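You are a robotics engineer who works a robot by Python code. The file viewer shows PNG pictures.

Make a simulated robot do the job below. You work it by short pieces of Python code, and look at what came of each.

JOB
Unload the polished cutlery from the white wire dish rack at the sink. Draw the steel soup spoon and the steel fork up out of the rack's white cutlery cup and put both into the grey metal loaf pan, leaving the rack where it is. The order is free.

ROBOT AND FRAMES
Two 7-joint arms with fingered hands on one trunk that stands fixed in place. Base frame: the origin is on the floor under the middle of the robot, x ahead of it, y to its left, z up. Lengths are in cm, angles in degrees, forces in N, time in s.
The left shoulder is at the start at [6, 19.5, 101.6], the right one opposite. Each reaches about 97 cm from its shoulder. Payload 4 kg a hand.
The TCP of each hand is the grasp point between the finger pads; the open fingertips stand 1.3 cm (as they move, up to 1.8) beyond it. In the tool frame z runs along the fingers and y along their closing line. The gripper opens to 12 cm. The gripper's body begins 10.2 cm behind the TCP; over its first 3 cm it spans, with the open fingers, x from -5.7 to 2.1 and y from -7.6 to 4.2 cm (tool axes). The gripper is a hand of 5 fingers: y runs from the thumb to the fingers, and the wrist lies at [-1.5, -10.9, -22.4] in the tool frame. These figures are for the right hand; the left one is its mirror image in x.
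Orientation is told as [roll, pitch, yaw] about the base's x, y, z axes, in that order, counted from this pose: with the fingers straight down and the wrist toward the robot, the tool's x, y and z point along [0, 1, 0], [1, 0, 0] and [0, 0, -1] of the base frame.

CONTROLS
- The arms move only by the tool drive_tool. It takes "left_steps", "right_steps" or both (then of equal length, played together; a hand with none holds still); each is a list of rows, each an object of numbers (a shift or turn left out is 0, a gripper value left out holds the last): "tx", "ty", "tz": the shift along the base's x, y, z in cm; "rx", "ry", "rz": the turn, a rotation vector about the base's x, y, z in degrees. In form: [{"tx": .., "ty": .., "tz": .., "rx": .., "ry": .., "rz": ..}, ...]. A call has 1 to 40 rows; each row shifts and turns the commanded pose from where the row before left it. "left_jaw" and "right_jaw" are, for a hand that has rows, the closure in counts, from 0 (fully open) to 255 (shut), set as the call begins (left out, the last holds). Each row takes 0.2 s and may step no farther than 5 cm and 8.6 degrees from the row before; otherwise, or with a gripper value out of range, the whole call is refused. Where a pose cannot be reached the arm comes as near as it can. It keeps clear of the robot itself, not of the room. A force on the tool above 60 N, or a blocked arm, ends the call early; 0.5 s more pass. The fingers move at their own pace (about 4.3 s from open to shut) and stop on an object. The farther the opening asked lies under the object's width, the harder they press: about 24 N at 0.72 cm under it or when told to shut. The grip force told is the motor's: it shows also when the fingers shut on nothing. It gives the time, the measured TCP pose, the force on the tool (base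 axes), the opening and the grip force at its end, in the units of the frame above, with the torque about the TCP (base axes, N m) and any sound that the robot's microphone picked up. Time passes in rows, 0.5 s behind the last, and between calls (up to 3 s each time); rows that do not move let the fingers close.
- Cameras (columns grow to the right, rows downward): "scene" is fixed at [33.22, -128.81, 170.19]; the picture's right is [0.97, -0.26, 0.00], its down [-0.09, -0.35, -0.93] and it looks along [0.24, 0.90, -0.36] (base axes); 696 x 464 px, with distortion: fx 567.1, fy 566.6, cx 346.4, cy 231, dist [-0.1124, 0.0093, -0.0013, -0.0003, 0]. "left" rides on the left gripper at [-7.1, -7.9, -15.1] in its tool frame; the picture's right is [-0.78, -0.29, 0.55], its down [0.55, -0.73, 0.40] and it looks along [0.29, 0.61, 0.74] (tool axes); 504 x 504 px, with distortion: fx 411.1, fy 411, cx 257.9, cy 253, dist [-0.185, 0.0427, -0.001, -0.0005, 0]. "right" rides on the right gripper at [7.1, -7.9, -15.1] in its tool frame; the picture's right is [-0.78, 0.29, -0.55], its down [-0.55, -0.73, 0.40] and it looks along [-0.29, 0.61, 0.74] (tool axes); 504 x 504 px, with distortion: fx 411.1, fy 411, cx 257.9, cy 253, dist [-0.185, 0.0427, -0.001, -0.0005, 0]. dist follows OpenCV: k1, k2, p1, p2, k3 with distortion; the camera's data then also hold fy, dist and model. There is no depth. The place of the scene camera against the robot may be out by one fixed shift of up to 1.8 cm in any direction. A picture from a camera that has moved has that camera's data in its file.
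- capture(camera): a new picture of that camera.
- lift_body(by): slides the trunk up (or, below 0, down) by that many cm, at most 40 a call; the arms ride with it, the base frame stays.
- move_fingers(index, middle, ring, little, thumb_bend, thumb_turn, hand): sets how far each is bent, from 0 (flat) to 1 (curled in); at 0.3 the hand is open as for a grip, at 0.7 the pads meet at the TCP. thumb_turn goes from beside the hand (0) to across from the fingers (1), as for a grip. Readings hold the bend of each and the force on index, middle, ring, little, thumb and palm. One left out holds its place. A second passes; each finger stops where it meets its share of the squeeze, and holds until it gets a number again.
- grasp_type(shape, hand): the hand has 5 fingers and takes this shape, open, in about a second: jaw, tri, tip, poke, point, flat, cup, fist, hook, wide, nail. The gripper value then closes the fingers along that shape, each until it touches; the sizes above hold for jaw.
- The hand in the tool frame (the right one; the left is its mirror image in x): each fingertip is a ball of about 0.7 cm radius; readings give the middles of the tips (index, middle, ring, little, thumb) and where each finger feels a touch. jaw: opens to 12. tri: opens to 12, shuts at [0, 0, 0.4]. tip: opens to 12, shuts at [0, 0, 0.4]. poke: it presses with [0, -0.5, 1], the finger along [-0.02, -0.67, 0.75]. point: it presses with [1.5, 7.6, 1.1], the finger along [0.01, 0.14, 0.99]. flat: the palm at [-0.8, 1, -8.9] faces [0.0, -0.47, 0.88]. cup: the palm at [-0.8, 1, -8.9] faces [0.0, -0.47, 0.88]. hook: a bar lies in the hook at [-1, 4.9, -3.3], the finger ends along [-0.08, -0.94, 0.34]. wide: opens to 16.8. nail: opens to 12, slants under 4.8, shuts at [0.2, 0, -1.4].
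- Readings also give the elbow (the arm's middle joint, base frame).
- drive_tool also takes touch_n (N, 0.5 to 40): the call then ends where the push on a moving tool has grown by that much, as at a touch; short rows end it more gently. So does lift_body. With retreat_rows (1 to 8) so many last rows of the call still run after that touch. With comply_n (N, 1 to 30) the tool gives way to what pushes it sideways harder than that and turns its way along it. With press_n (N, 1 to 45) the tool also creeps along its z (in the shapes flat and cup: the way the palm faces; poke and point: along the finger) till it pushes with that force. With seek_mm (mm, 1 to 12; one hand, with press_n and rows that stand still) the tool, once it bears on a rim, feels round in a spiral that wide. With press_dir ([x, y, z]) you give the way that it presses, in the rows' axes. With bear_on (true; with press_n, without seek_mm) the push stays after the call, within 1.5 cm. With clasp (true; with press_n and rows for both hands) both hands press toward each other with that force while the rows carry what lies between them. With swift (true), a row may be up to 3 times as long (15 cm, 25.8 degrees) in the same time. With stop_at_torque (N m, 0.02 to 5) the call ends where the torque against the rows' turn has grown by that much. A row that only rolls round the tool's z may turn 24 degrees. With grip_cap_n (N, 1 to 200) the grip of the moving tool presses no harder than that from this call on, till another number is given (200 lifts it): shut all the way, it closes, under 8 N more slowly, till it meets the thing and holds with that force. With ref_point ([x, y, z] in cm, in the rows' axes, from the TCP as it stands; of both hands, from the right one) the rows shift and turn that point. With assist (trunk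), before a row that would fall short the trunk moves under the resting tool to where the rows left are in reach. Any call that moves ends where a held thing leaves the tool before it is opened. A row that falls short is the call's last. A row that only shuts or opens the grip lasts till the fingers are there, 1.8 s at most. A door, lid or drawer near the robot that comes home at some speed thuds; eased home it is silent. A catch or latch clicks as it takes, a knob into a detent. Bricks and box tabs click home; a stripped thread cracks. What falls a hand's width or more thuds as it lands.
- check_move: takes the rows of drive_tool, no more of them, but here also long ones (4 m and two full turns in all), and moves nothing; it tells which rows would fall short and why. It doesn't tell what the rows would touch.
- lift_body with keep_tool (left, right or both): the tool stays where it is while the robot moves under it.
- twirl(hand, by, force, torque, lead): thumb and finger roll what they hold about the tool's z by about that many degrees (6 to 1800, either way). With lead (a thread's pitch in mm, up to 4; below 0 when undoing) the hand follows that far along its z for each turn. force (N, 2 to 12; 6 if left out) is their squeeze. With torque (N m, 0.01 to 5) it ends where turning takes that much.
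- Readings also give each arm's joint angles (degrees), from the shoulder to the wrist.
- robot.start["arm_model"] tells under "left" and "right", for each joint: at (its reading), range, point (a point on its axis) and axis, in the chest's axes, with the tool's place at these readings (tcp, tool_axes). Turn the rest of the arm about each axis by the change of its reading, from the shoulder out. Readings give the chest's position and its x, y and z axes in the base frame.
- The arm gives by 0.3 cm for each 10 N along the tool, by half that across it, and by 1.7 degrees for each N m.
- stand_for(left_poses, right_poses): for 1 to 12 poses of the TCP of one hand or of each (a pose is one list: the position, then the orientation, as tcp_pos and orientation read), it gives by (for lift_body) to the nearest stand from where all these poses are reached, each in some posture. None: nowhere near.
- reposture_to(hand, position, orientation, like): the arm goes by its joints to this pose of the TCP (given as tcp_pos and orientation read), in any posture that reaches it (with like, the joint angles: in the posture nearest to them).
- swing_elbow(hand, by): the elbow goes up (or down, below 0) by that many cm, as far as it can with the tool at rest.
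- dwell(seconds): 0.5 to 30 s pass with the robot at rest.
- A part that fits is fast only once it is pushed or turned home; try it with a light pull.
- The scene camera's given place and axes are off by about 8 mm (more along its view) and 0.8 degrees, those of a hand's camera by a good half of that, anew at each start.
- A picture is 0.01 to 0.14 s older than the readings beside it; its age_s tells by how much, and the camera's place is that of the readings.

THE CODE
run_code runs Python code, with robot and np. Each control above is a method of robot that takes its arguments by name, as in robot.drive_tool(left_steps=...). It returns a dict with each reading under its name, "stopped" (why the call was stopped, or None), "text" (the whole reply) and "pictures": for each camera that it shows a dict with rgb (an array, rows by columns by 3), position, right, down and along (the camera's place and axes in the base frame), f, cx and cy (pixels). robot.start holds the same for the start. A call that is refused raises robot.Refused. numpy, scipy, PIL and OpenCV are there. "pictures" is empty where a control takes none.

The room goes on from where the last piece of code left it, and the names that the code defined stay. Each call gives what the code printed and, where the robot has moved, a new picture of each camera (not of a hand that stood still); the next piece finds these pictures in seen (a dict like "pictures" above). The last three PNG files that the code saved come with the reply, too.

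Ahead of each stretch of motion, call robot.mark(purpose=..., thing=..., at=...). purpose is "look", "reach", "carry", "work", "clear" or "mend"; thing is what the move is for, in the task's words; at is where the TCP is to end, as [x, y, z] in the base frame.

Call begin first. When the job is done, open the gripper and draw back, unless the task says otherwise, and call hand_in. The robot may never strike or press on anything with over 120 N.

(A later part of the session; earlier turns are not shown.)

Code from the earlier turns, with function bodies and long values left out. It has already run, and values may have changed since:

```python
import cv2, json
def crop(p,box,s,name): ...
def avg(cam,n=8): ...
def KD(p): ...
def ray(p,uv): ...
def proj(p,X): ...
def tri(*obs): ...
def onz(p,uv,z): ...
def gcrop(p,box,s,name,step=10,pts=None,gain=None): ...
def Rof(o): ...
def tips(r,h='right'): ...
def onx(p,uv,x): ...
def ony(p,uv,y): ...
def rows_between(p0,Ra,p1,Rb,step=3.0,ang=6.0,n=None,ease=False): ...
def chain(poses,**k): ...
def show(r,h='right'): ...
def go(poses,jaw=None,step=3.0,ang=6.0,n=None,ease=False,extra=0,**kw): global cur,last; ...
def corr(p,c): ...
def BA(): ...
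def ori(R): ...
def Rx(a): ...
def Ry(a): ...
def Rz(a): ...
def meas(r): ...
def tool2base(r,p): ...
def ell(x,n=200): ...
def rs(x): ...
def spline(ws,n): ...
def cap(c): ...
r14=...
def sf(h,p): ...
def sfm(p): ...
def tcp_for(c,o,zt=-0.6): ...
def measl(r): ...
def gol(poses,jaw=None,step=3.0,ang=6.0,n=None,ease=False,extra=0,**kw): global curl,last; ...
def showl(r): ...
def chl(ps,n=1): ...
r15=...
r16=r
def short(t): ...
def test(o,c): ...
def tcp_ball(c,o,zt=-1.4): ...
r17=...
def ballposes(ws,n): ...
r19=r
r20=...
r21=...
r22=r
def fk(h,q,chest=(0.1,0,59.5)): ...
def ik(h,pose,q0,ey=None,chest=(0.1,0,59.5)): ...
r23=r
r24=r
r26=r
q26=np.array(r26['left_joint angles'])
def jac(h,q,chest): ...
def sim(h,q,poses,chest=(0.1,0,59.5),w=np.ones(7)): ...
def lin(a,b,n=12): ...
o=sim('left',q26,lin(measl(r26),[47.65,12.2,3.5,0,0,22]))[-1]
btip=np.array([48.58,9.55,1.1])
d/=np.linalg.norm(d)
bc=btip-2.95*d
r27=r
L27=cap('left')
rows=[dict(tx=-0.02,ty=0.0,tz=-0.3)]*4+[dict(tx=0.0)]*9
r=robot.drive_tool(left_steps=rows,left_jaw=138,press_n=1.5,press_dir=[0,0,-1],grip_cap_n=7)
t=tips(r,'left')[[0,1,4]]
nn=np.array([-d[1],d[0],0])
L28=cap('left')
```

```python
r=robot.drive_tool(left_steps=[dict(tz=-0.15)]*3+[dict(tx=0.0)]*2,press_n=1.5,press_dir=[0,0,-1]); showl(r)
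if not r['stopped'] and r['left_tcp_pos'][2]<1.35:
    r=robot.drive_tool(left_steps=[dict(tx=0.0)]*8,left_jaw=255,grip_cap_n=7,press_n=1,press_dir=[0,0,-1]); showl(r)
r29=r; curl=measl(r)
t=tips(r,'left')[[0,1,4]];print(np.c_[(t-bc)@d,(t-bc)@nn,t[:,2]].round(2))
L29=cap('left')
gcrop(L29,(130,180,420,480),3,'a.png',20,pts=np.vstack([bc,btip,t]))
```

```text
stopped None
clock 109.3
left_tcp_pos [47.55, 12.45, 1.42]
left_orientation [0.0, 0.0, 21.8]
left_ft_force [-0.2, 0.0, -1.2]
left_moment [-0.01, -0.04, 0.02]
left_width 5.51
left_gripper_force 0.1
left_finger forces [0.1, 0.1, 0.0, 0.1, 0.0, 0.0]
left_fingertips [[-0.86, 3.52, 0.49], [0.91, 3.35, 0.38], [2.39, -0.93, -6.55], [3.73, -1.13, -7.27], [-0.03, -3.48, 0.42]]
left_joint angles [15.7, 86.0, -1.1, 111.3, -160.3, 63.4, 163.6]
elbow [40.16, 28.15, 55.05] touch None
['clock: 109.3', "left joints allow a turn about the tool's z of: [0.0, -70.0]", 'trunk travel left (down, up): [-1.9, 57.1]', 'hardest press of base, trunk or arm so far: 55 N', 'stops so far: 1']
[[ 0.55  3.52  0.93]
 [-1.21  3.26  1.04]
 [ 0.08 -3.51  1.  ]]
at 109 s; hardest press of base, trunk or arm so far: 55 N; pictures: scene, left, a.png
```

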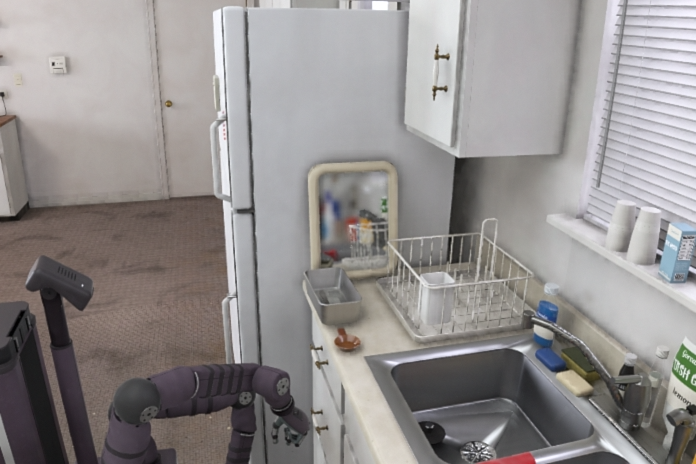

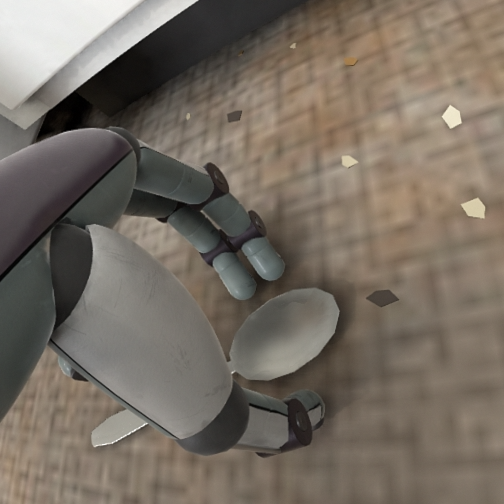

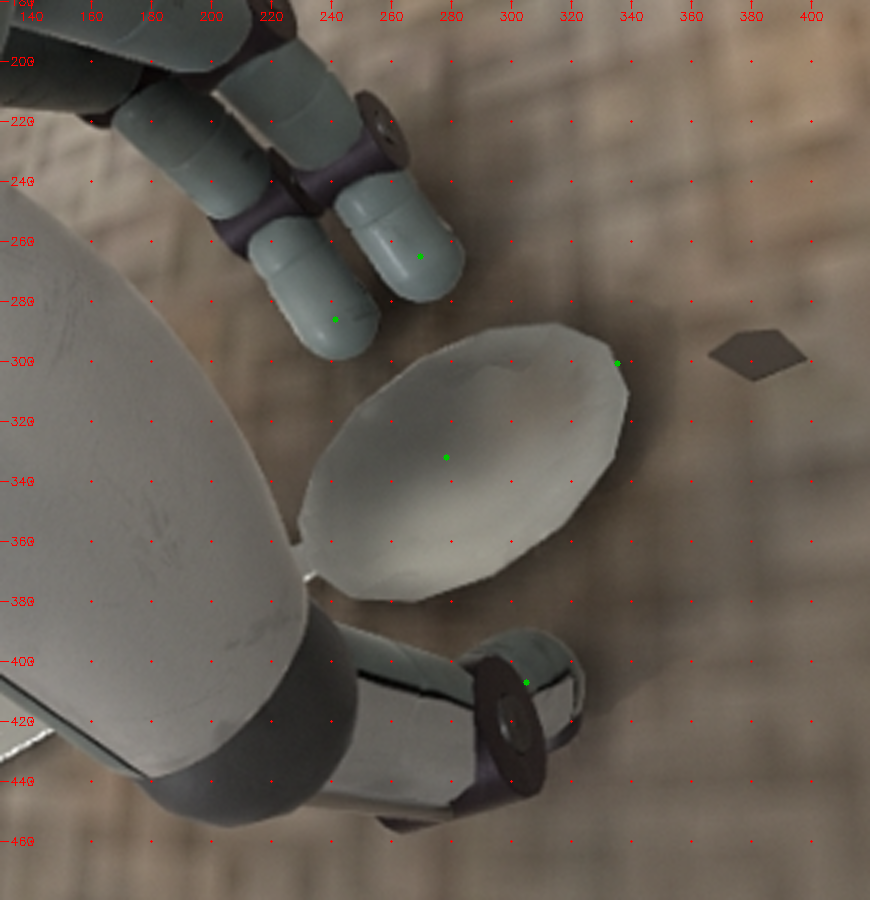

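```python
r=robot.drive_tool(left_steps=[dict(tz=-0.2)]+[dict(tx=0.0)]*8,left_jaw=255,grip_cap_n=7,press_n=1,press_dir=[0,0,-1]); showl(r)
r29=r; curl=measl(r)
t=tips(r,'left')[[0,1,4]];print(np.c_[(t-bc)@d,(t-bc)@nn,t[:,2]].round(2))
L29=cap('left')
gcrop(L29,(70,180,420,480),3,'a.png',20,pts=np.vstack([bc,btip,t]))
# plan the way up
def fr(e): 
    dx=max(42.5-e[0],0);return min(np.hypot(dx,max(37.3-e[1],0)),np.hypot(e[0]-37,e[1]-42))
def preview(q,P,chest,every=3):
    o=sim('left',q,P,chest=np.array(chest))
    for p,(qq,e) in list(zip(P,o))[every-1::every]:print(np.round(p),qq.round(0),e.round(0),round(fr(e),1))
P=spline([curl,[47.8,8,3.5,0,0,23],[48,3,10,0,0,24],[49,5,25,0,0,22],[50,14,38,0,0,15],[52,18,54,0,0,4]],30)
preview(r['left_joint angles'],P,r['chest position'],2);print(short(chl(P)))
```

```text
stopped None
clock 111.7
left_tcp_pos [47.58, 12.42, 1.41]
left_orientation [0.0, 0.0, 21.8]
left_ft_force [-0.3, 0.1, 1.8]
left_moment [0.0, 0.04, -0.02]
left_width 2.28
left_gripper_force 7.0
left_finger forces [3.1, 4.1, 0.1, 0.0, 7.2, 0.0]
left_fingertips [[-0.88, 0.89, 0.51], [0.95, 1.08, 0.56], [2.38, -1.0, -6.85], [3.65, -1.05, -7.63], [-0.04, -3.29, 0.4]]
left_joint angles [15.8, 86.0, -1.0, 111.3, -160.3, 63.3, 163.5]
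elbow [40.16, 28.15, 55.05] touch [[-0.83, 0.36, 0.73], [0.88, 0.68, 0.72], None, None, [0.05, -2.76, 0.83]]
['clock: 111.7', "left joints allow a turn about the tool's z of: [0.0, -70.0]", 'trunk travel left (down, up): [-1.9, 57.1]', 'hardest press of base, trunk or arm so far: 55 N', 'stops so far: 1']
[[ 0.74  0.91  0.9 ]
 [-1.09  1.01  0.85]
 [ 0.12 -3.31  1.01]]
[48. 10.  2.  0.  0. 22.] [  14.   86.    1.  112. -157.   65.  163.] [40. 27. 55.] 10.7
[48.  8.  4.  0.  0. 23.] [  11.   86.    4.  113. -153.   66.  162.] [41. 25. 56.] 12.1
[48.  5.  6.  0.  0. 24.] [   8.   84.    7.  116. -147.   69.  161.] [41. 24. 58.] 13.8
[48.  3. 10.  0.  0. 24.] [   6.   80.   11.  120. -142.   70.  160.] [41. 23. 61.] 14.3
[48.  3. 15.  0.  0. 24.] [   6.   74.   14.  125. -139.   70.  158.] [41. 24. 65.] 13.2
[49.  4. 20.  0.  0. 23.] [   6.   65.   17.  131. -135.   69.  154.] [39. 26. 70.] 11.9
[49.  5. 26.  0.  0. 22.] [   7.   56.   20.  136. -131.   66.  150.] [37. 28. 75.] 11.1
[49.  8. 30.  0.  0. 20.] [  10.   46.   22.  140. -129.   62.  145.] [34. 30. 79.] 11.3
[50. 11. 34.  0.  0. 18.] [  15.   36.   23.  143. -129.   54.  138.] [29. 33. 83.] 12.1
[50. 14. 38.  0.  0. 15.] [  18.   26.   24.  145. -126.   46.  131.] [24. 34. 86.] 15.3
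[50. 15. 42.  0.  0. 12.] [  19.   18.   25.  145. -119.   38.  122.] [20. 33. 89.] 19.3
[51. 17. 46.  0.  0. 10.] [  18.   11.   26.  144. -110.   32.  111.] [16. 33. 91.] 23.0
[51. 17. 49.  0.  0.  8.] [ 17.   6.  27. 142. -98.  29.  99.] [13. 32. 92.] 25.8
[52. 18. 52.  0.  0.  6.] [ 16.   3.  28. 139. -86.  27.  87.] [12. 31. 93.] 27.6
[52. 18. 54.  0.  0.  4.] [ 16.   1.  29. 137. -77.  27.  77.] [10. 31. 93.] 28.8
OK
at 112 s; hardest press of base, trunk or arm so far: 55 N; pictures: scene, left, a.png
```

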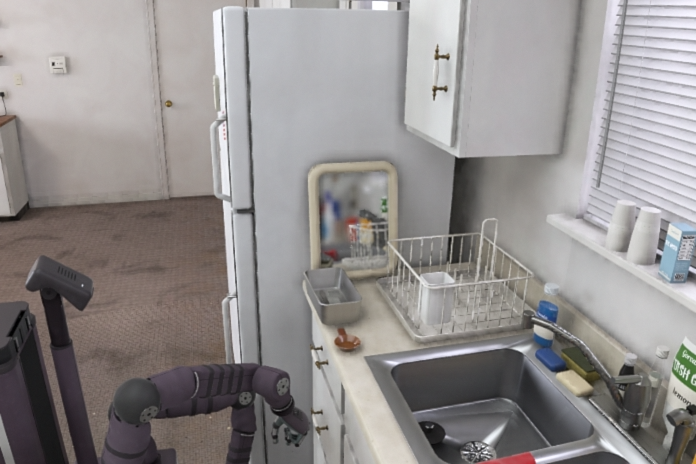

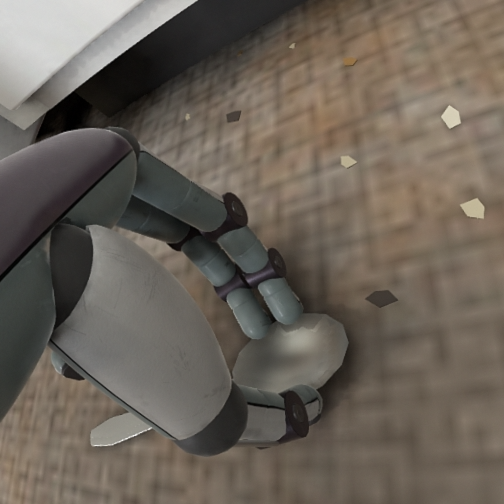

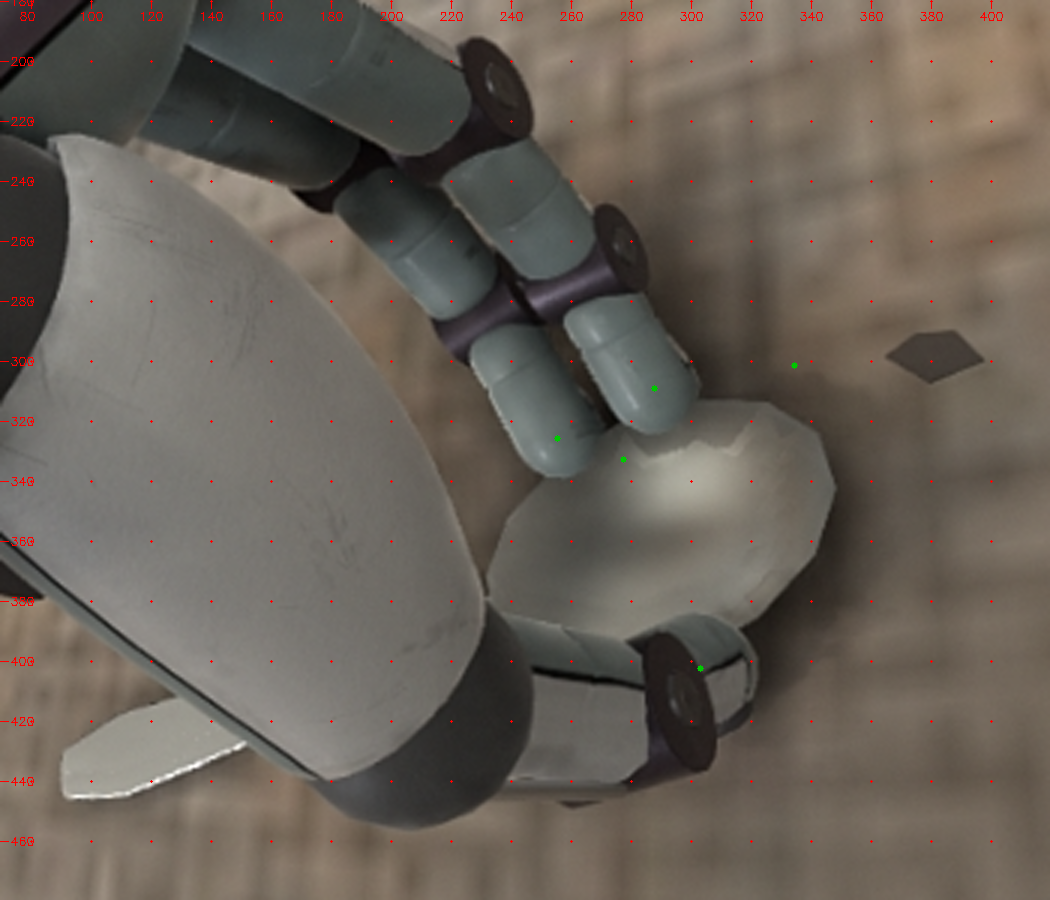

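```python
r=gol([curl[0],curl[1],curl[2]-0.22,0,-2,21.8],n=2,extra=3,grip_cap_n=2,press_n=6,press_dir=[0,0,-1]); showl(r)
print(tips(r,'left')[[0,1,4],2].round(2))
if not r['stopped']:
    r=gol(curl,n=1,extra=3,grip_cap_n=6,press_n=6,press_dir=[0,0,-1]); showl(r)
r30=r
t=tips(r,'left')[[0,1,4]];print(t[:,2].round(2))
L30=cap('left')
gcrop(L30,(70,180,420,480),3,'a.png',20,pts=t)
```

```text
stopped None
clock 113.3
left_tcp_pos [47.66, 12.36, 1.46]
left_orientation [-0.1, -1.9, 22.2]
left_ft_force [0.1, 1.5, 6.7]
left_moment [-0.07, 0.17, -0.03]
left_width 2.33
left_gripper_force 1.5
left_finger forces [1.4, 2.2, 0.0, 0.0, 8.6, 0.1]
left_fingertips [[-0.91, 0.99, 0.46], [0.88, 1.24, 0.47], [2.39, -1.01, -7.08], [3.69, -0.96, -7.83], [-0.04, -3.29, 0.4]]
left_joint angles [15.7, 86.8, -1.1, 111.3, -160.9, 66.0, 164.6]
elbow [40.1, 27.8, 54.54] touch [[-0.94, 0.4, 0.69], [1.05, 0.7, 0.65], None, None, [-0.23, -3.18, 0.88]]
['clock: 113.3', "left joints allow a turn about the tool's z of: [0.0, -10.0]", 'trunk travel left (down, up): [-1.9, 57.1]', 'hardest press of base, trunk or arm so far: 55 N', 'stops so far: 1']
[1.03 1.03 0.95]
stopped None
clock 114.3
left_tcp_pos [47.67, 12.39, 1.33]
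left_orientation [-0.1, -1.8, 22.2]
left_ft_force [-2.0, 1.3, 6.6]
left_moment [-0.06, 0.18, -0.06]
left_width 2.31
left_gripper_force 5.3
left_finger forces [2.6, 3.7, 0.1, 0.0, 9.6, 0.0]
left_fingertips [[-0.89, 0.9, 0.47], [0.88, 1.24, 0.47], [2.37, -0.77, -7.56], [3.63, -0.77, -8.14], [-0.04, -3.29, 0.4]]
left_joint angles [15.7, 86.8, -1.1, 111.4, -161.0, 66.0, 164.6]
elbow [40.1, 27.8, 54.54] touch [[-0.92, 0.49, 0.71], [0.86, 0.64, 0.75], None, None, [-0.06, -3.07, 0.76]]
['clock: 114.3', "left joints allow a turn about the tool's z of: [0.0, -10.0]", 'trunk travel left (down, up): [-1.9, 57.1]', 'hardest press of base, trunk or arm so far: 55 N', 'stops so far: 1']
[0.89 0.9  0.83]
at 114 s; hardest press of base, trunk or arm so far: 55 N; pictures: scene, a.png
```

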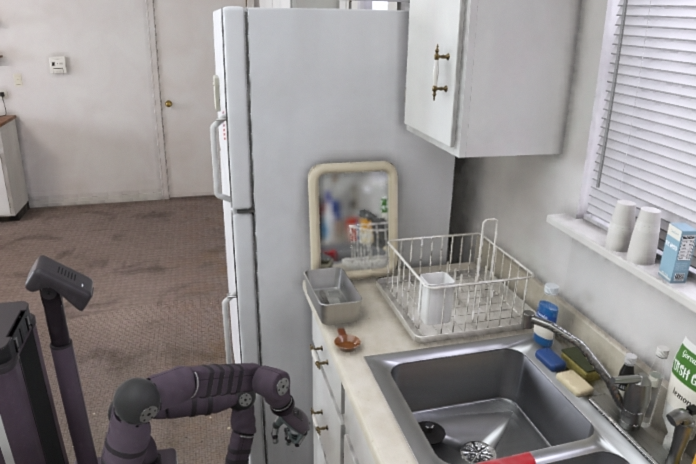

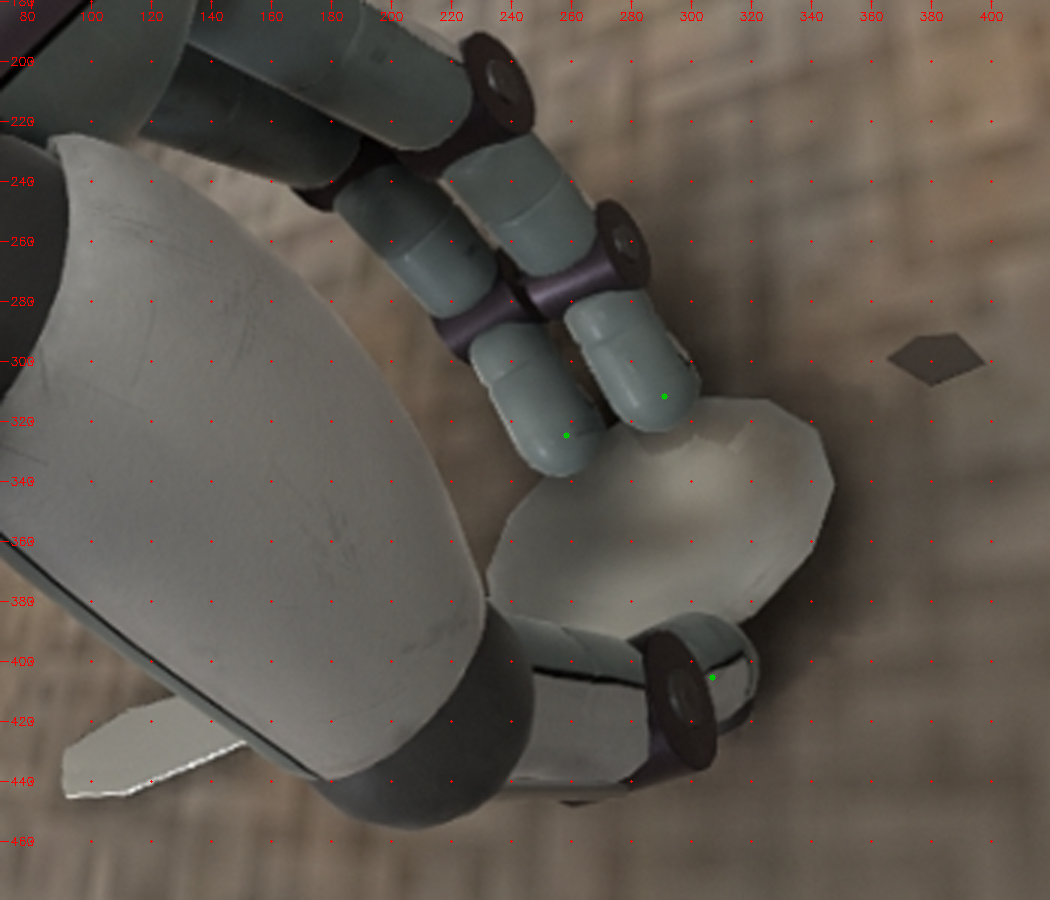

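```python
robot.mark(purpose='carry',thing='steel soup spoon',at=[70,8.6,93.5])
P=spline([curl,[47.75,11.2,2.1,0,-1.5,22.5],[48,5,5.5,0,0,24]],8).tolist()
chk=short(chl(P));print(chk)
r=gol(P,n=1); showl(r); r31=r
La=cap('left')
r=robot.dwell(seconds=2); showl(r); r32=r
Lb=cap('left')
gcrop(La,(70,230,400,480),3,'a.png',20)
gcrop(Lb,(70,230,400,480),3,'b.png',20)
df=np.abs(La['rgb'].astype(int)-Lb['rgb'].astype(int)).clip(0,50)*5
gcrop({'rgb':df.astype(np.uint8)},(70,230,400,480),3,'c.png',20)
```

```text
OK
stopped stopped in row 5 (left hand): the held thing left the tool; the commanded pose is now the measured one
clock 116.0
left_tcp_pos [47.85, 8.8, 3.57]
left_orientation [0.2, -1.5, 22.7]
left_ft_force [-0.6, 0.1, 0.3]
left_moment [-0.02, 0.02, -0.02]
left_width 0.36
left_gripper_force 0.1
left_finger forces [0.0, 0.0, 0.0, 0.0, 0.0, 0.1]
left_fingertips [[-0.87, 0.31, 0.46], [0.88, 0.27, 0.47], [2.38, -1.07, -6.54], [3.73, -1.02, -7.4], [-0.06, -1.58, 0.33]]
left_joint angles [11.4, 86.1, 2.2, 113.3, -154.4, 67.6, 163.3]
elbow [40.78, 25.57, 56.12] touch None
['clock: 116.0', "left joints allow a turn about the tool's z of: [10.0, 0.0]", 'trunk travel left (down, up): [-1.9, 57.1]', 'hardest press of base, trunk or arm so far: 55 N', 'stops so far: 1', 'stopped in row 5 (left hand): the held thing left the tool; the commanded pose is now the measured one']
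stopped None
clock 118.0
left_tcp_pos [47.85, 8.78, 3.56]
left_orientation [0.2, -1.5, 22.6]
left_ft_force [0.4, 0.0, 0.3]
left_moment [0.0, -0.02, -0.03]
left_width 0.0
left_gripper_force 2.5
left_finger forces [0.0, 0.0, 0.0, 0.0, 0.1, 0.0]
left_fingertips [[-0.78, 0.29, 0.48], [0.72, 0.19, 0.46], [2.42, -0.9, -7.19], [3.64, -1.04, -7.92], [-0.01, -0.68, 0.46]]
left_joint angles [11.3, 86.1, 2.3, 113.3, -154.3, 67.6, 163.3]
elbow [40.78, 25.57, 56.12] touch None
['clock: 118.0', 'trunk travel left (down, up): [-1.9, 57.1]', 'hardest press of base, trunk or arm so far: 55 N', 'stops so far: 1']
at 118 s; hardest press of base, trunk or arm so far: 55 N; pictures: scene, left, a.png, b.png, c.png
```

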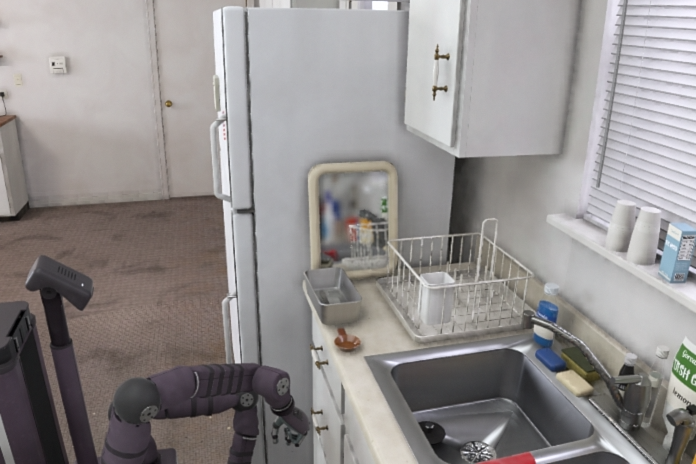

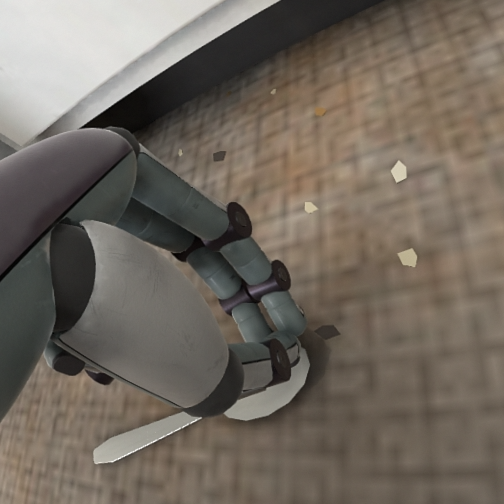

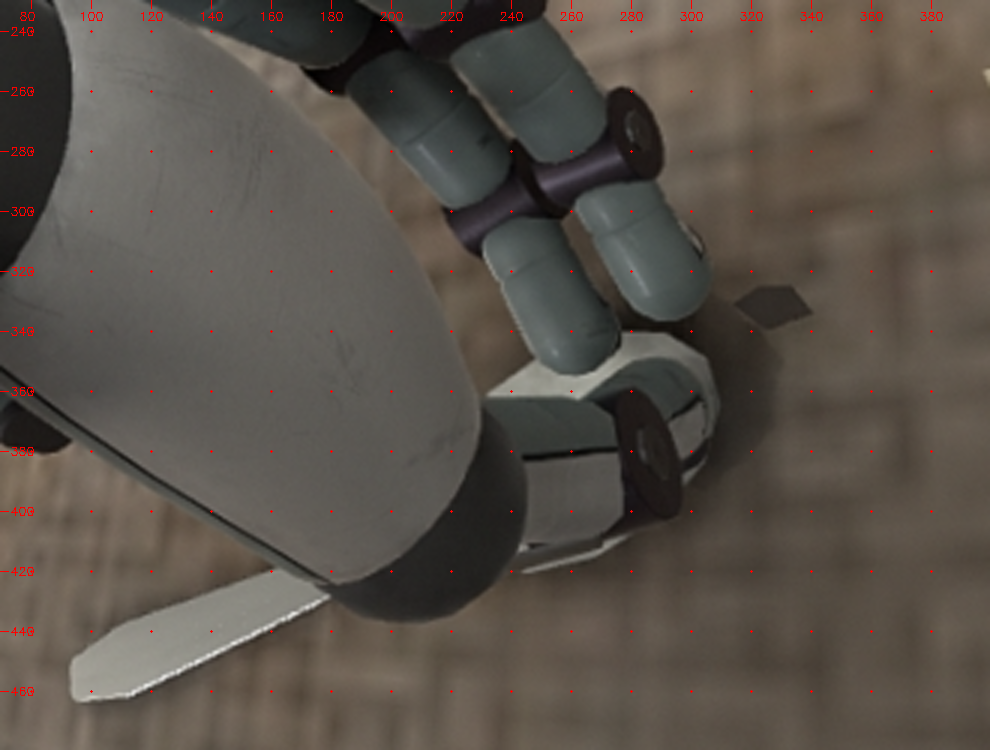

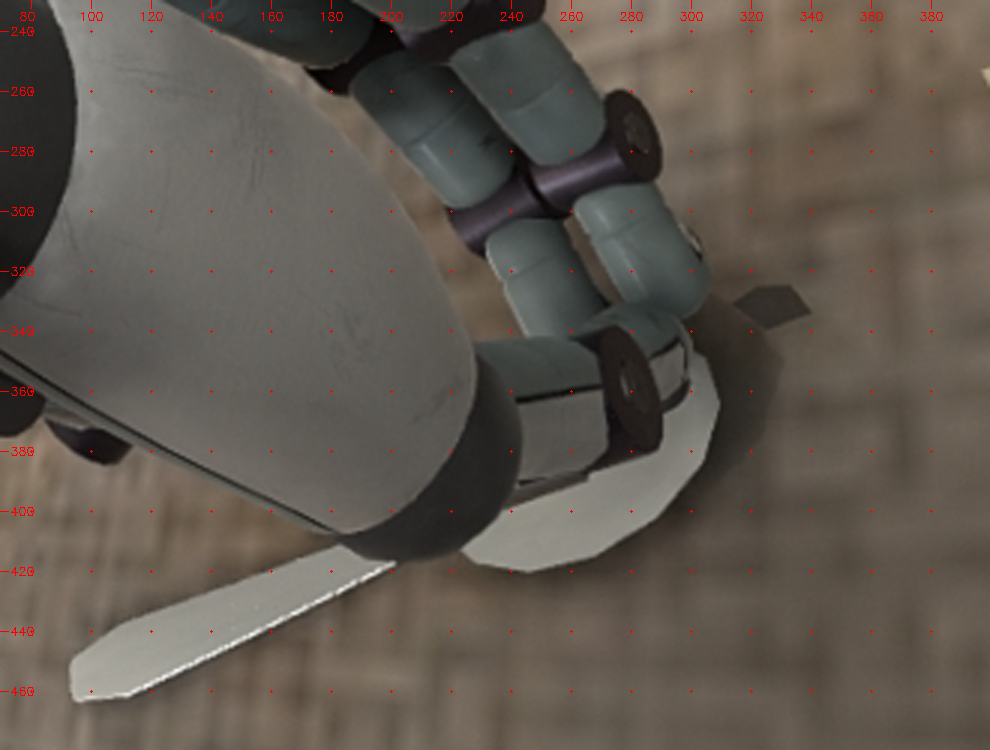

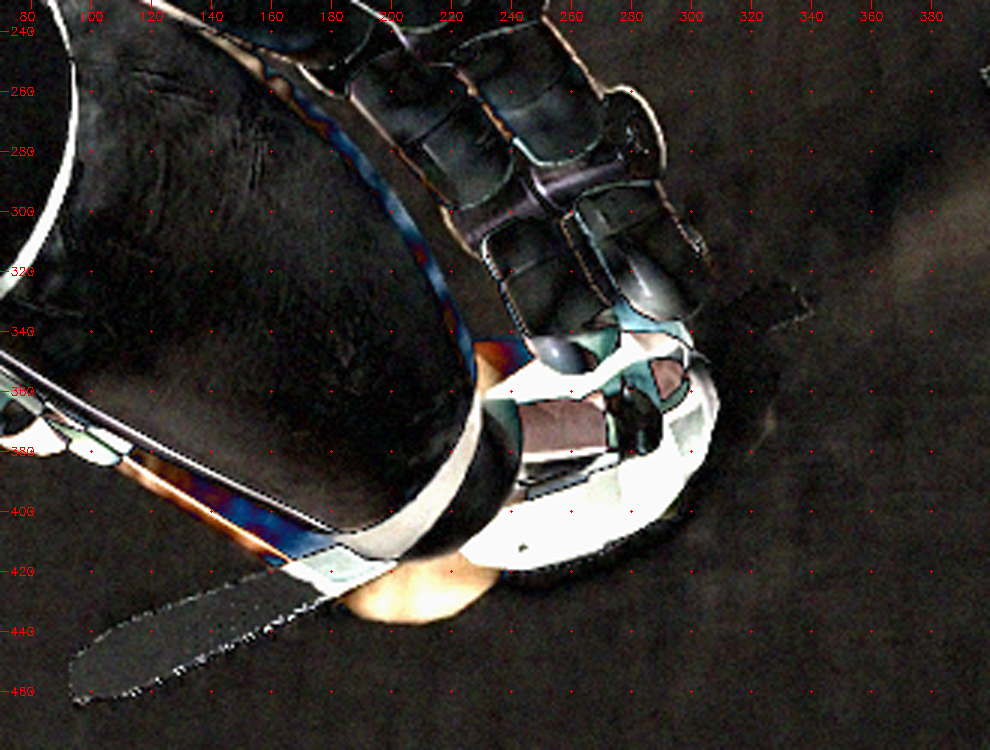

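```python
he=onz(Lb,(94,456),0.27);hm=onz(Lb,(183,419),0.27);d=(hm-he);d/=np.linalg.norm(d);nn=np.array([-d[1],d[0],0])
rim=np.array([onz(La,uv,1.1) for uv in [(277,340),(292,341),(305,351),(310,364),(304,384),(288,402),(268,415),(245,420),(225,415)]])
print(he,hm,np.degrees(np.arctan2(d[1],d[0]))+90);print(np.c_[(rim-he)@d,(rim-he)@nn].round(2))
G=he+d*(17.65-6.65);print(G)
curl=measl(r32)
for o in [(0,0,22),(0,3,22),(0,5,22),(5,0,18),(5,3,18),(10,3,14),(10,0,14),(-5,0,26),(0,0,28),(15,0,14),(15,3,14)]:
    P=lin(curl,list(tcp_ball([G[0],G[1],0.72],o))+list(o),6)
    q,e=sim('left',r32['left_joint angles'],P)[-1]
    print(o,short(chl(P)),q.round(0),e.round(1),round(fr(e),1))
```

```text
[41.83 24.83  0.27] [44.56 16.77  0.27] 18.711737875099786
[[16.09  1.47]
 [16.86  1.03]
 [17.37  0.25]
 [17.41 -0.46]
 [16.83 -1.24]
 [15.78 -1.72]
 [14.56 -1.92]
 [13.22 -1.71]
 [12.09 -1.06]]
[45.35887737 14.41140967  0.27      ]
(0, 0, 22) OK [  18.   88.   -4.  111. -165.   64.  167.] [39.5 29.  53.3] 8.8
(0, 3, 22) OK [  19.   87.   -4.  111. -164.   60.  165.] [39.4 29.6 53.9] 8.3
(0, 5, 22) OK [  19.   86.   -3.  110. -163.   58.  164.] [39.4 29.9 54.3] 8.0
(5, 0, 18) OK [  15.   88.   -5.  111. -161.   64.  162.] [40.1 27.2 53.8] 10.4
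(5, 3, 18) OK [  15.   87.   -4.  110. -160.   60.  160.] [40.  27.7 54.4] 10.0
(10, 3, 14) OK [  12.   88.   -5.  110. -156.   61.  155.] [40.5 25.6 54.8] 11.8
(10, 0, 14) OK [  11.   89.   -6.  110. -157.   64.  157.] [40.5 25.2 54.1] 12.2
(-5, 0, 26) 6:he shoulder):1.4 [  21.   88.   -4.  111. -168.   65.  172.] [38.8 30.7 52.6] 7.5
(0, 0, 28) OK [  18.   89.   -2.  111. -159.   66.  168.] [39.5 28.8 52.9] 9.0
(15, 0, 14) OK [   8.   90.   -5.  110. -151.   66.  153.] [40.8 23.2 54.1] 14.2
(15, 3, 14) OK [   8.   89.   -5.  110. -149.   62.  150.] [40.8 23.5 54.8] 13.9
at 118 s; hardest press of base, trunk or arm so far: 55 N; pictures: scene
```

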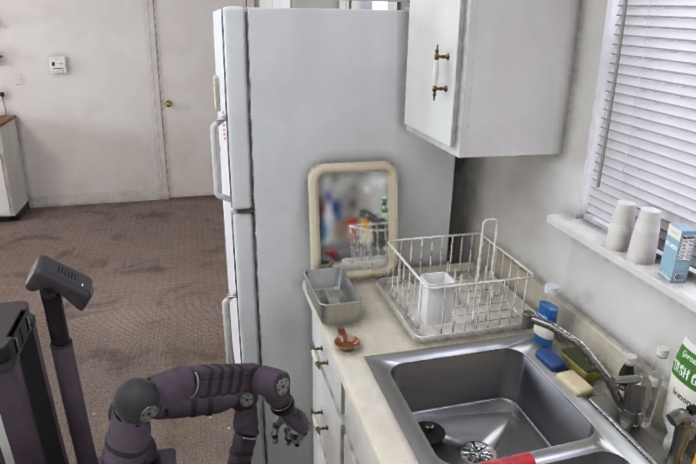

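```python
G=he+d*(17.45-7.0)
og=[10,0,19]
robot.mark(purpose='mend',thing='steel soup spoon',at=[float(G[0]),float(G[1]),-0.6])
r=robot.grasp_type(shape='nail',hand='left')
r=gol(list(tcp_ball([G[0],G[1],3.9],og))+og,n=14,jaw=202,ease=True,grip_cap_n=8); showl(r)
if not r['stopped'] and r['left_elbow'][1]<28 and r['left_width']<4.5:
    r=gol(list(tcp_ball([G[0],G[1],0.7],og))+og,n=7,touch_n=2.5); showl(r)
r33=r;curl=measl(r)
t=tips(r,'left')[[0,4]];print(np.c_[(t-G)@d,(t-G)@nn,t[:,2]].round(2))
L33=cap('left')
gcrop(L33,(130,200,460,480),3,'a.png',20,pts=t)
```

```text
stopped None
clock 122.3
left_tcp_pos [45.1, 15.1, 2.56]
left_orientation [9.8, 0.0, 19.2]
left_ft_force [-0.3, -0.3, 0.6]
left_moment [0.02, 0.01, 0.01]
left_width 2.45
left_gripper_force 0.0
left_finger forces [0.0, 0.0, 0.1, 0.0, 0.0, 0.0]
left_fingertips [[-0.04, 1.97, -1.33], [0.85, -0.75, -5.56], [2.44, -1.03, -6.5], [3.78, -1.09, -7.22], [-0.1, -2.13, -1.39]]
left_joint angles [12.0, 84.6, -3.1, 115.7, -153.1, 67.2, 157.4]
elbow [40.58, 26.44, 56.57] touch None
['clock: 122.3', "left joints allow a turn about the tool's z of: [10.0, 0.0]", 'trunk travel left (down, up): [-1.9, 57.1]', 'hardest press of base, trunk or arm so far: 55 N', 'stops so far: 1']
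stopped stopped in row 7 (left hand): the force on the tool changed by as much as was asked; the commanded pose now lies on the row's line, as far along as the tool got
clock 124.5
left_tcp_pos [45.17, 14.99, -0.48]
left_orientation [9.8, 0.0, 19.2]
left_ft_force [0.1, -0.5, -0.2]
left_moment [-0.04, -0.04, 0.01]
left_width 2.48
left_gripper_force 0.0
left_finger forces [0.4, 0.0, 0.0, 0.0, 0.0, 0.1]
left_fingertips [[-0.04, 1.97, -1.33], [0.85, -0.75, -5.56], [2.44, -1.03, -6.5], [3.78, -1.09, -7.22], [-0.1, -2.13, -1.39]]
left_joint angles [10.6, 88.9, -5.4, 110.8, -153.4, 65.3, 159.7]
elbow [40.5, 24.71, 54.5] touch [[-0.49, 1.52, -0.5], None, None, None, None]
['clock: 124.5', "left joints allow a turn about the tool's z of: [10.0, 0.0]", 'trunk travel left (down, up): [-1.9, 57.1]', 'hardest press of base, trunk or arm so far: 55 N', 'stops so far: 1', "stopped in row 7 (left hand): the force on the tool changed by as much as was asked; the commanded pose now lies on the row's line, as far along as the tool got"]
[[ 0.19  1.98  0.82]
 [ 0.29 -2.12  0.87]]
at 124 s; hardest press of base, trunk or arm so far: 55 N; pictures: scene, left, a.png
```

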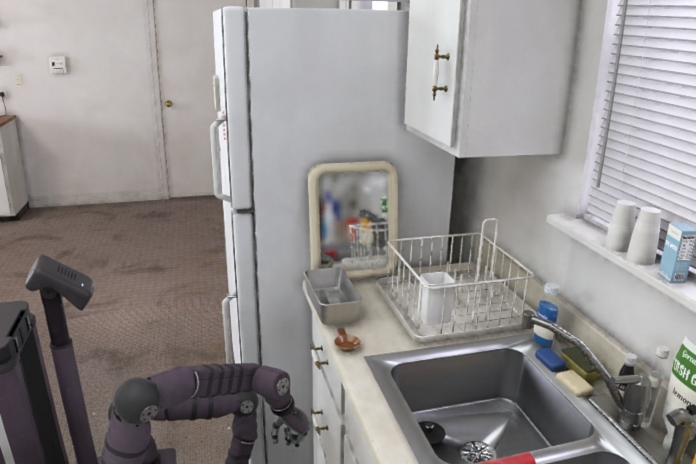

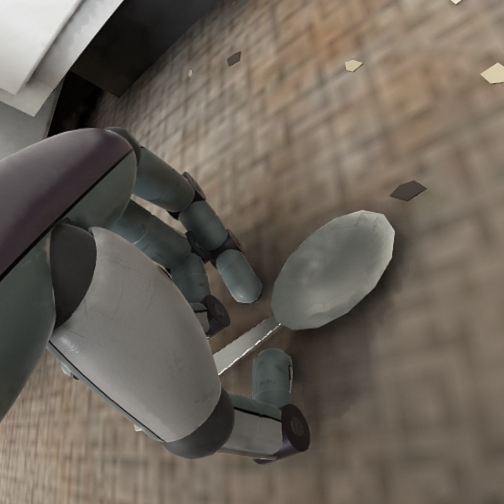

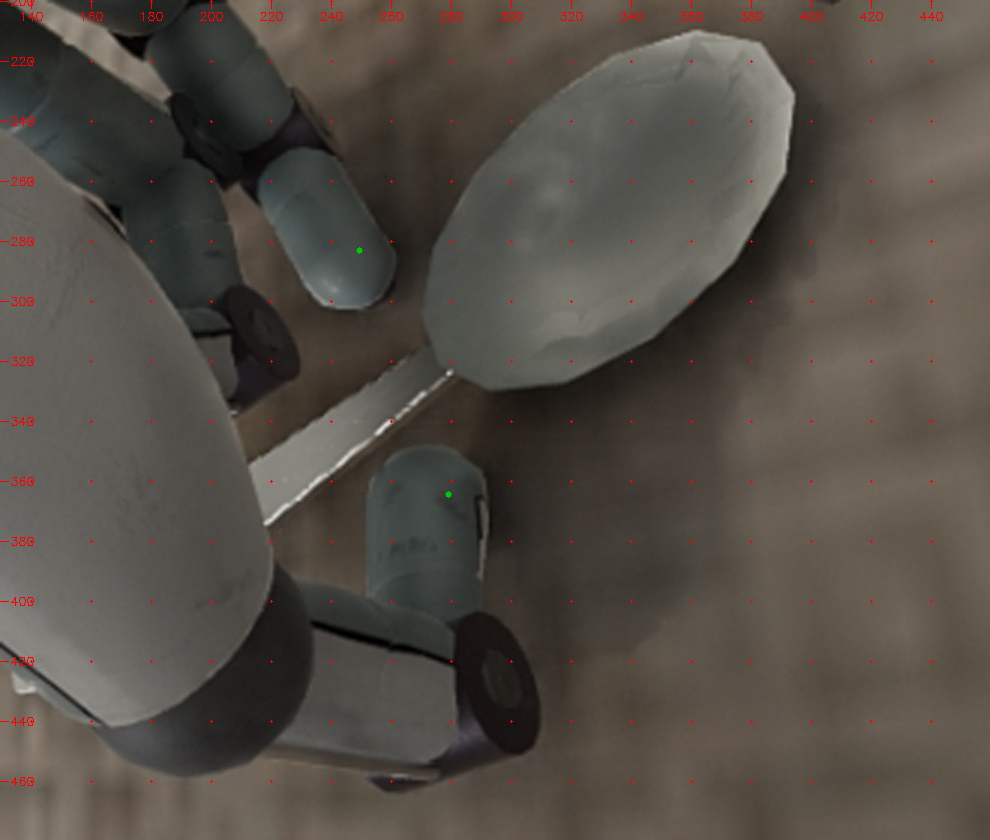

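```python
c0=t.mean(0)
c1=c0+d*10;c1[2]=0.74
W=[list(c0)+curl[3:],list(c1)+[0,0,19]]
D=[list(tcp_ball(w[:3],w[3:]))+list(w[3:]) for w in spline(W,12)]
q,e=sim('left',r33['left_joint angles'],D)[-1];chk=short(chl(D));print(chk,q.round(0),e.round(1))
robot.mark(purpose='mend',thing='steel soup spoon',at=[float(a) for a in D[-1][:3]])
if chk=='OK':
    r=gol(D,n=1,press_n=2,press_dir=[0,0,-1]); showl(r); r34=r
    t=tips(r,'left')[[0,4]];print(t.round(2))
    L34=cap('left')
    gcrop(L34,(70,200,420,480),3,'a.png',20,pts=t)
```

```text
OK [   8.   93.    1.  104. -154.   63.  162.] [40.6 22.1 52.7]
stopped None
clock 127.3
left_tcp_pos [48.29, 5.36, -0.56]
left_orientation [0.5, -0.1, 19.0]
left_ft_force [-0.5, 0.1, 1.3]
left_moment [-0.04, -0.04, 0.03]
left_width 2.52
left_gripper_force 0.1
left_finger forces [1.1, 0.0, 0.1, 0.0, 0.0, 0.0]
left_fingertips [[-0.04, 1.97, -1.33], [0.85, -0.75, -5.56], [2.44, -1.03, -6.5], [3.78, -1.09, -7.22], [-0.1, -2.13, -1.39]]
left_joint angles [7.3, 92.8, 0.9, 104.3, -153.4, 62.6, 162.4]
elbow [40.9, 21.98, 53.23] touch [[-0.38, 1.58, -0.66], None, None, None, None]
['clock: 127.3', "left joints allow a turn about the tool's z of: [10.0, 0.0]", 'trunk travel left (down, up): [-1.9, 57.1]', 'hardest press of base, trunk or arm so far: 55 N', 'stops so far: 1']
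[[50.17  5.95  0.77]
 [46.31  4.56  0.83]]
at 127 s; hardest press of base, trunk or arm so far: 55 N; pictures: scene, left, a.png
```

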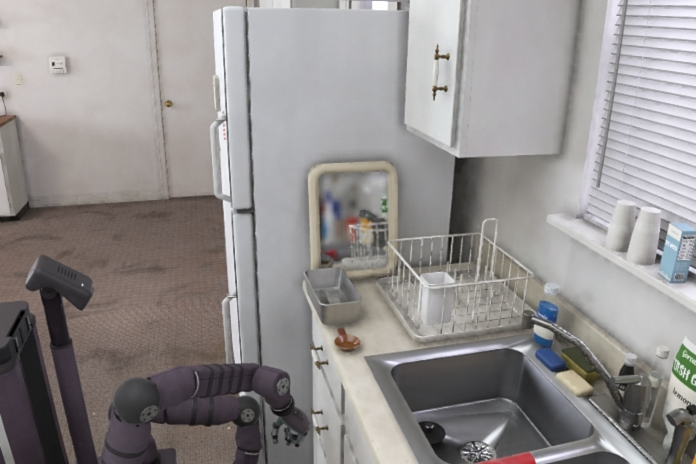

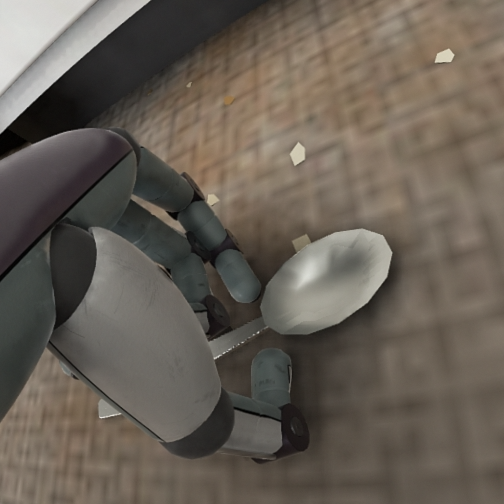

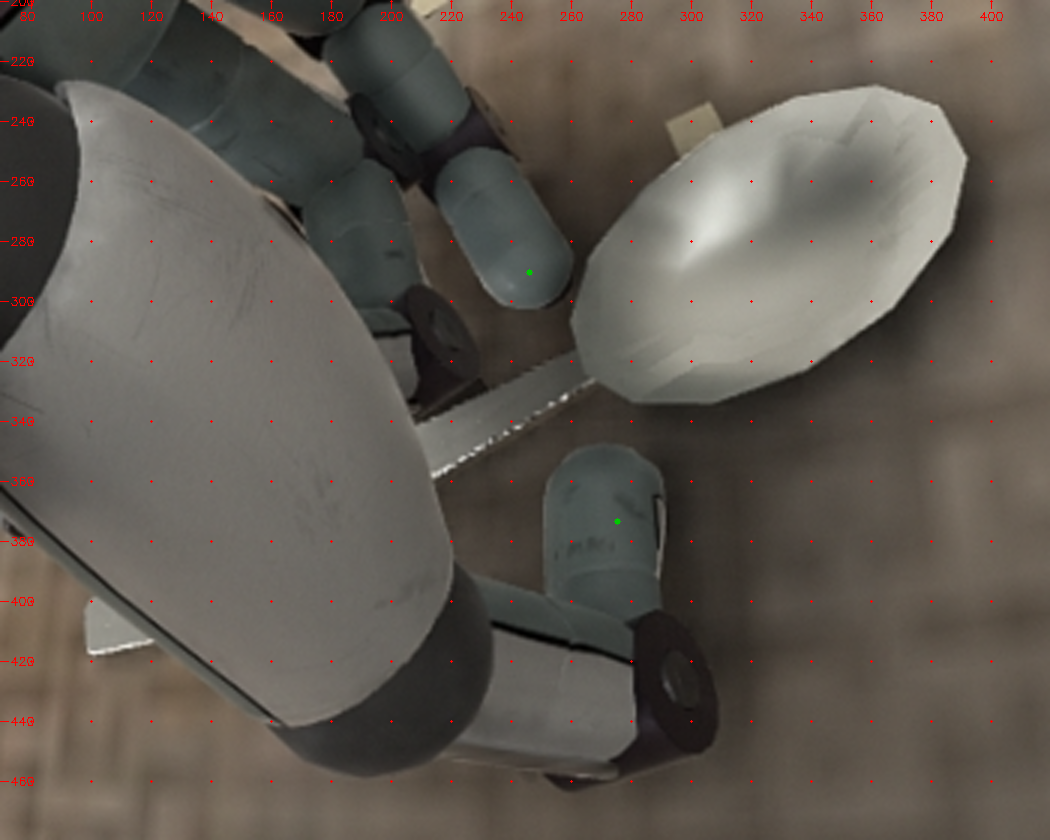

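```python
e1,e2=onz(L34,(210.5,350),0.27),onz(L34,(265,321.5),0.27);he=onz(L34,(99,410),0.27)
rim=np.array([onz(L34,uv,1.0) for uv in [(260,306),(266,286),(282,265),(308,245),(336,232),(362,228),(382,235),(392,252),(386,277),(367,303),(339,323),(308,334),(280,334),(265,324)]])
bcen=rim.mean(0);d=(bcen-he)*[1,1,0];d/=np.linalg.norm(d);nn=np.array([-d[1],d[0],0]);yawn=np.degrees(np.arctan2(d[1],d[0]))+90
print(bcen,he,yawn,(np.array([e1,e2])-bcen)@nn,'tips',np.c_[(t-bcen)@d,(t-bcen)@nn].round(2))
off=((t-bcen)@nn).mean()
r=gol(list(np.array(curl[:3])-nn*off-d*0.1)+[0,-0.7,yawn],n=2,extra=3,jaw=157,press_n=1,press_dir=[0,0,-1]); showl(r)
t=tips(r,'left')[[0,4]];print(np.c_[(t-bcen)@d,(t-bcen)@nn,t[:,2]].round(2))
if r['left_width']>4.3:
    off=((t-bcen)@nn).mean()
    r=gol(list(np.array(curl[:3])-nn*off+d*1.6)+curl[3:],n=4,extra=2,press_n=3,press_dir=[0,0,-1]); showl(r)
r35=r
t=tips(r,'left')[[0,4]];print(np.c_[(t-bcen)@d,(t-bcen)@nn,t[:,2]].round(2))
L35=cap('left')
gcrop(L35,(70,200,420,480),3,'a.png',20,pts=np.vstack([t,rim]))
```

```text
[49.49428571  2.225       1.        ] [45.69 16.19  0.27] 15.238503252333999 [0.10674978 0.07869731] tips [[-3.42  1.63]
 [-3.09 -2.46]]
stopped None
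clock 128.7
left_tcp_pos [48.61, 5.57, -0.42]
left_orientation [-0.4, -0.4, 15.1]
left_ft_force [0.2, 0.3, 1.2]
left_moment [0.01, 0.04, 0.0]
left_width 4.63
left_gripper_force 0.0
left_finger forces [0.0, 0.1, 0.1, 0.0, 0.7, 0.1]
left_fingertips [[-0.04, 2.94, -1.26], [0.85, -0.75, -5.56], [2.44, -1.03, -6.5], [3.78, -1.09, -7.22], [0.03, -3.06, -1.45]]
left_joint angles [8.1, 92.0, -0.5, 104.2, -158.3, 60.8, 162.2]
elbow [40.81, 22.18, 53.33] touch [None, None, None, None, [0.31, -2.78, -0.45]]
['clock: 128.7', "left joints allow a turn about the tool's z of: [0.0, -10.0]", 'trunk travel left (down, up): [-1.9, 57.1]', 'hardest press of base, trunk or arm so far: 55 N', 'stops so far: 1']
[[-3.42  2.96  0.86]
 [-3.51 -3.04  1.01]]
stopped None
clock 130.2
left_tcp_pos [49.46, 4.13, -0.51]
left_orientation [-0.4, -0.4, 15.1]
left_ft_force [-1.3, 2.3, 5.0]
left_moment [-0.02, 0.11, -0.05]
left_width 4.58
left_gripper_force 0.0
left_finger forces [0.0, 0.0, 0.1, 0.1, 4.9, 0.0]
left_fingertips [[-0.04, 2.94, -1.26], [0.85, -0.75, -5.56], [2.44, -1.03, -6.5], [3.78, -1.09, -7.22], [0.03, -3.06, -1.45]]
left_joint angles [6.8, 93.0, 0.8, 102.7, -156.2, 60.6, 161.1]
elbow [40.46, 21.45, 53.15] touch [None, None, None, None, [0.31, -2.74, -0.51]]
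['clock: 130.2', "left joints allow a turn about the tool's z of: [10.0, -70.0]", 'trunk travel left (down, up): [-1.9, 57.1]', 'hardest press of base, trunk or arm so far: 55 N', 'stops so far: 1']
[[-1.81  3.4   0.77]
 [-1.89 -2.6   0.92]]
at 130 s; hardest press of base, trunk or arm so far: 55 N; pictures: scene, left, a.png
```

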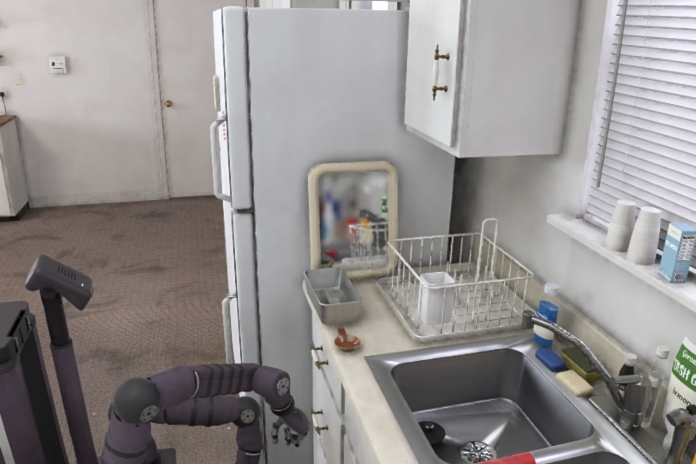

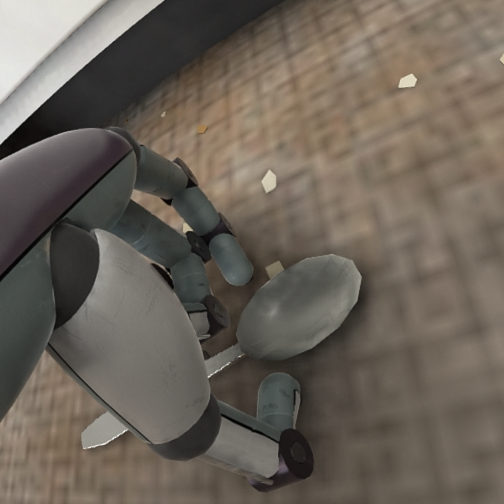

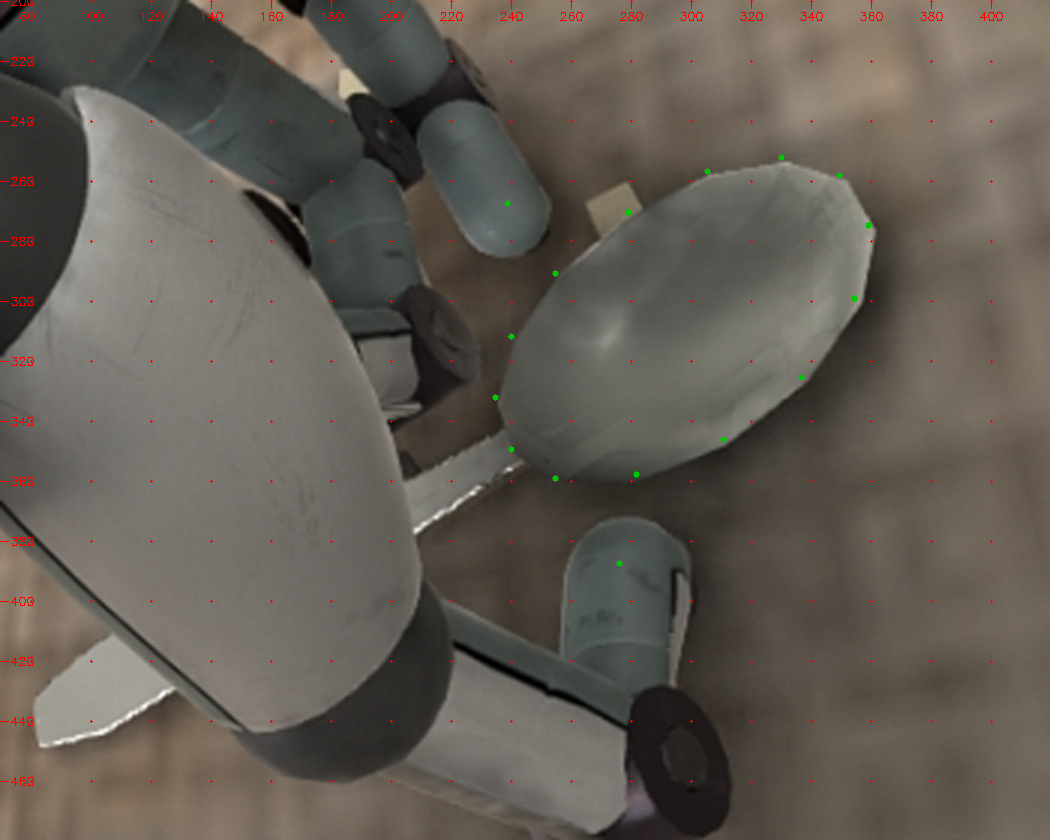

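```python
r=gol(list(np.array(curl[:3])-nn*0.35+d*0.15)+curl[3:],n=1,extra=7,jaw=255,grip_cap_n=5,press_n=3,press_dir=[0,0,-1]); showl(r); r36=r
t=tips(r,'left')[[0,4]];print(np.c_[(t-bcen)@d,(t-bcen)@nn,t[:,2]].round(2))
for i in (0,4):
    if r.get('left_touch') and r['left_touch'][i]:print((np.array(r['left_touch'][i])-r['left_fingertips'][i]).round(2))
L36=cap('left')
gcrop(L36,(70,200,420,480),3,'a.png',20,pts=np.vstack([t,rim]))
```

```text
stopped None
clock 132.2
left_tcp_pos [48.86, 3.71, -0.7]
left_orientation [-0.5, -0.7, 15.2]
left_ft_force [-1.5, 1.0, 3.3]
left_moment [0.03, -0.03, -0.03]
left_width 2.74
left_gripper_force 5.1
left_finger forces [7.9, 0.1, 0.1, 0.0, 7.4, 0.0]
left_fingertips [[-0.05, 2.08, -1.26], [0.81, -0.61, -6.81], [2.46, -0.77, -7.56], [3.81, -0.82, -8.19], [-0.02, -2.37, -1.43]]
left_joint angles [6.7, 93.4, 1.0, 102.9, -156.2, 61.4, 161.3]
elbow [40.68, 21.09, 52.92] touch [[0.02, 1.41, -1.0], None, None, None, [-0.02, -1.82, -1.34]]
['clock: 132.2', "left joints allow a turn about the tool's z of: [10.0, -10.0]", 'trunk travel left (down, up): [-1.9, 57.1]', 'hardest press of base, trunk or arm so far: 55 N', 'stops so far: 1']
[[-1.56  1.84  0.59]
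 [-1.59 -2.61  0.7 ]]
[ 0.07 -0.67  0.26]
[0.   0.55 0.09]
at 132 s; hardest press of base, trunk or arm so far: 55 N; pictures: scene, left, a.png
```

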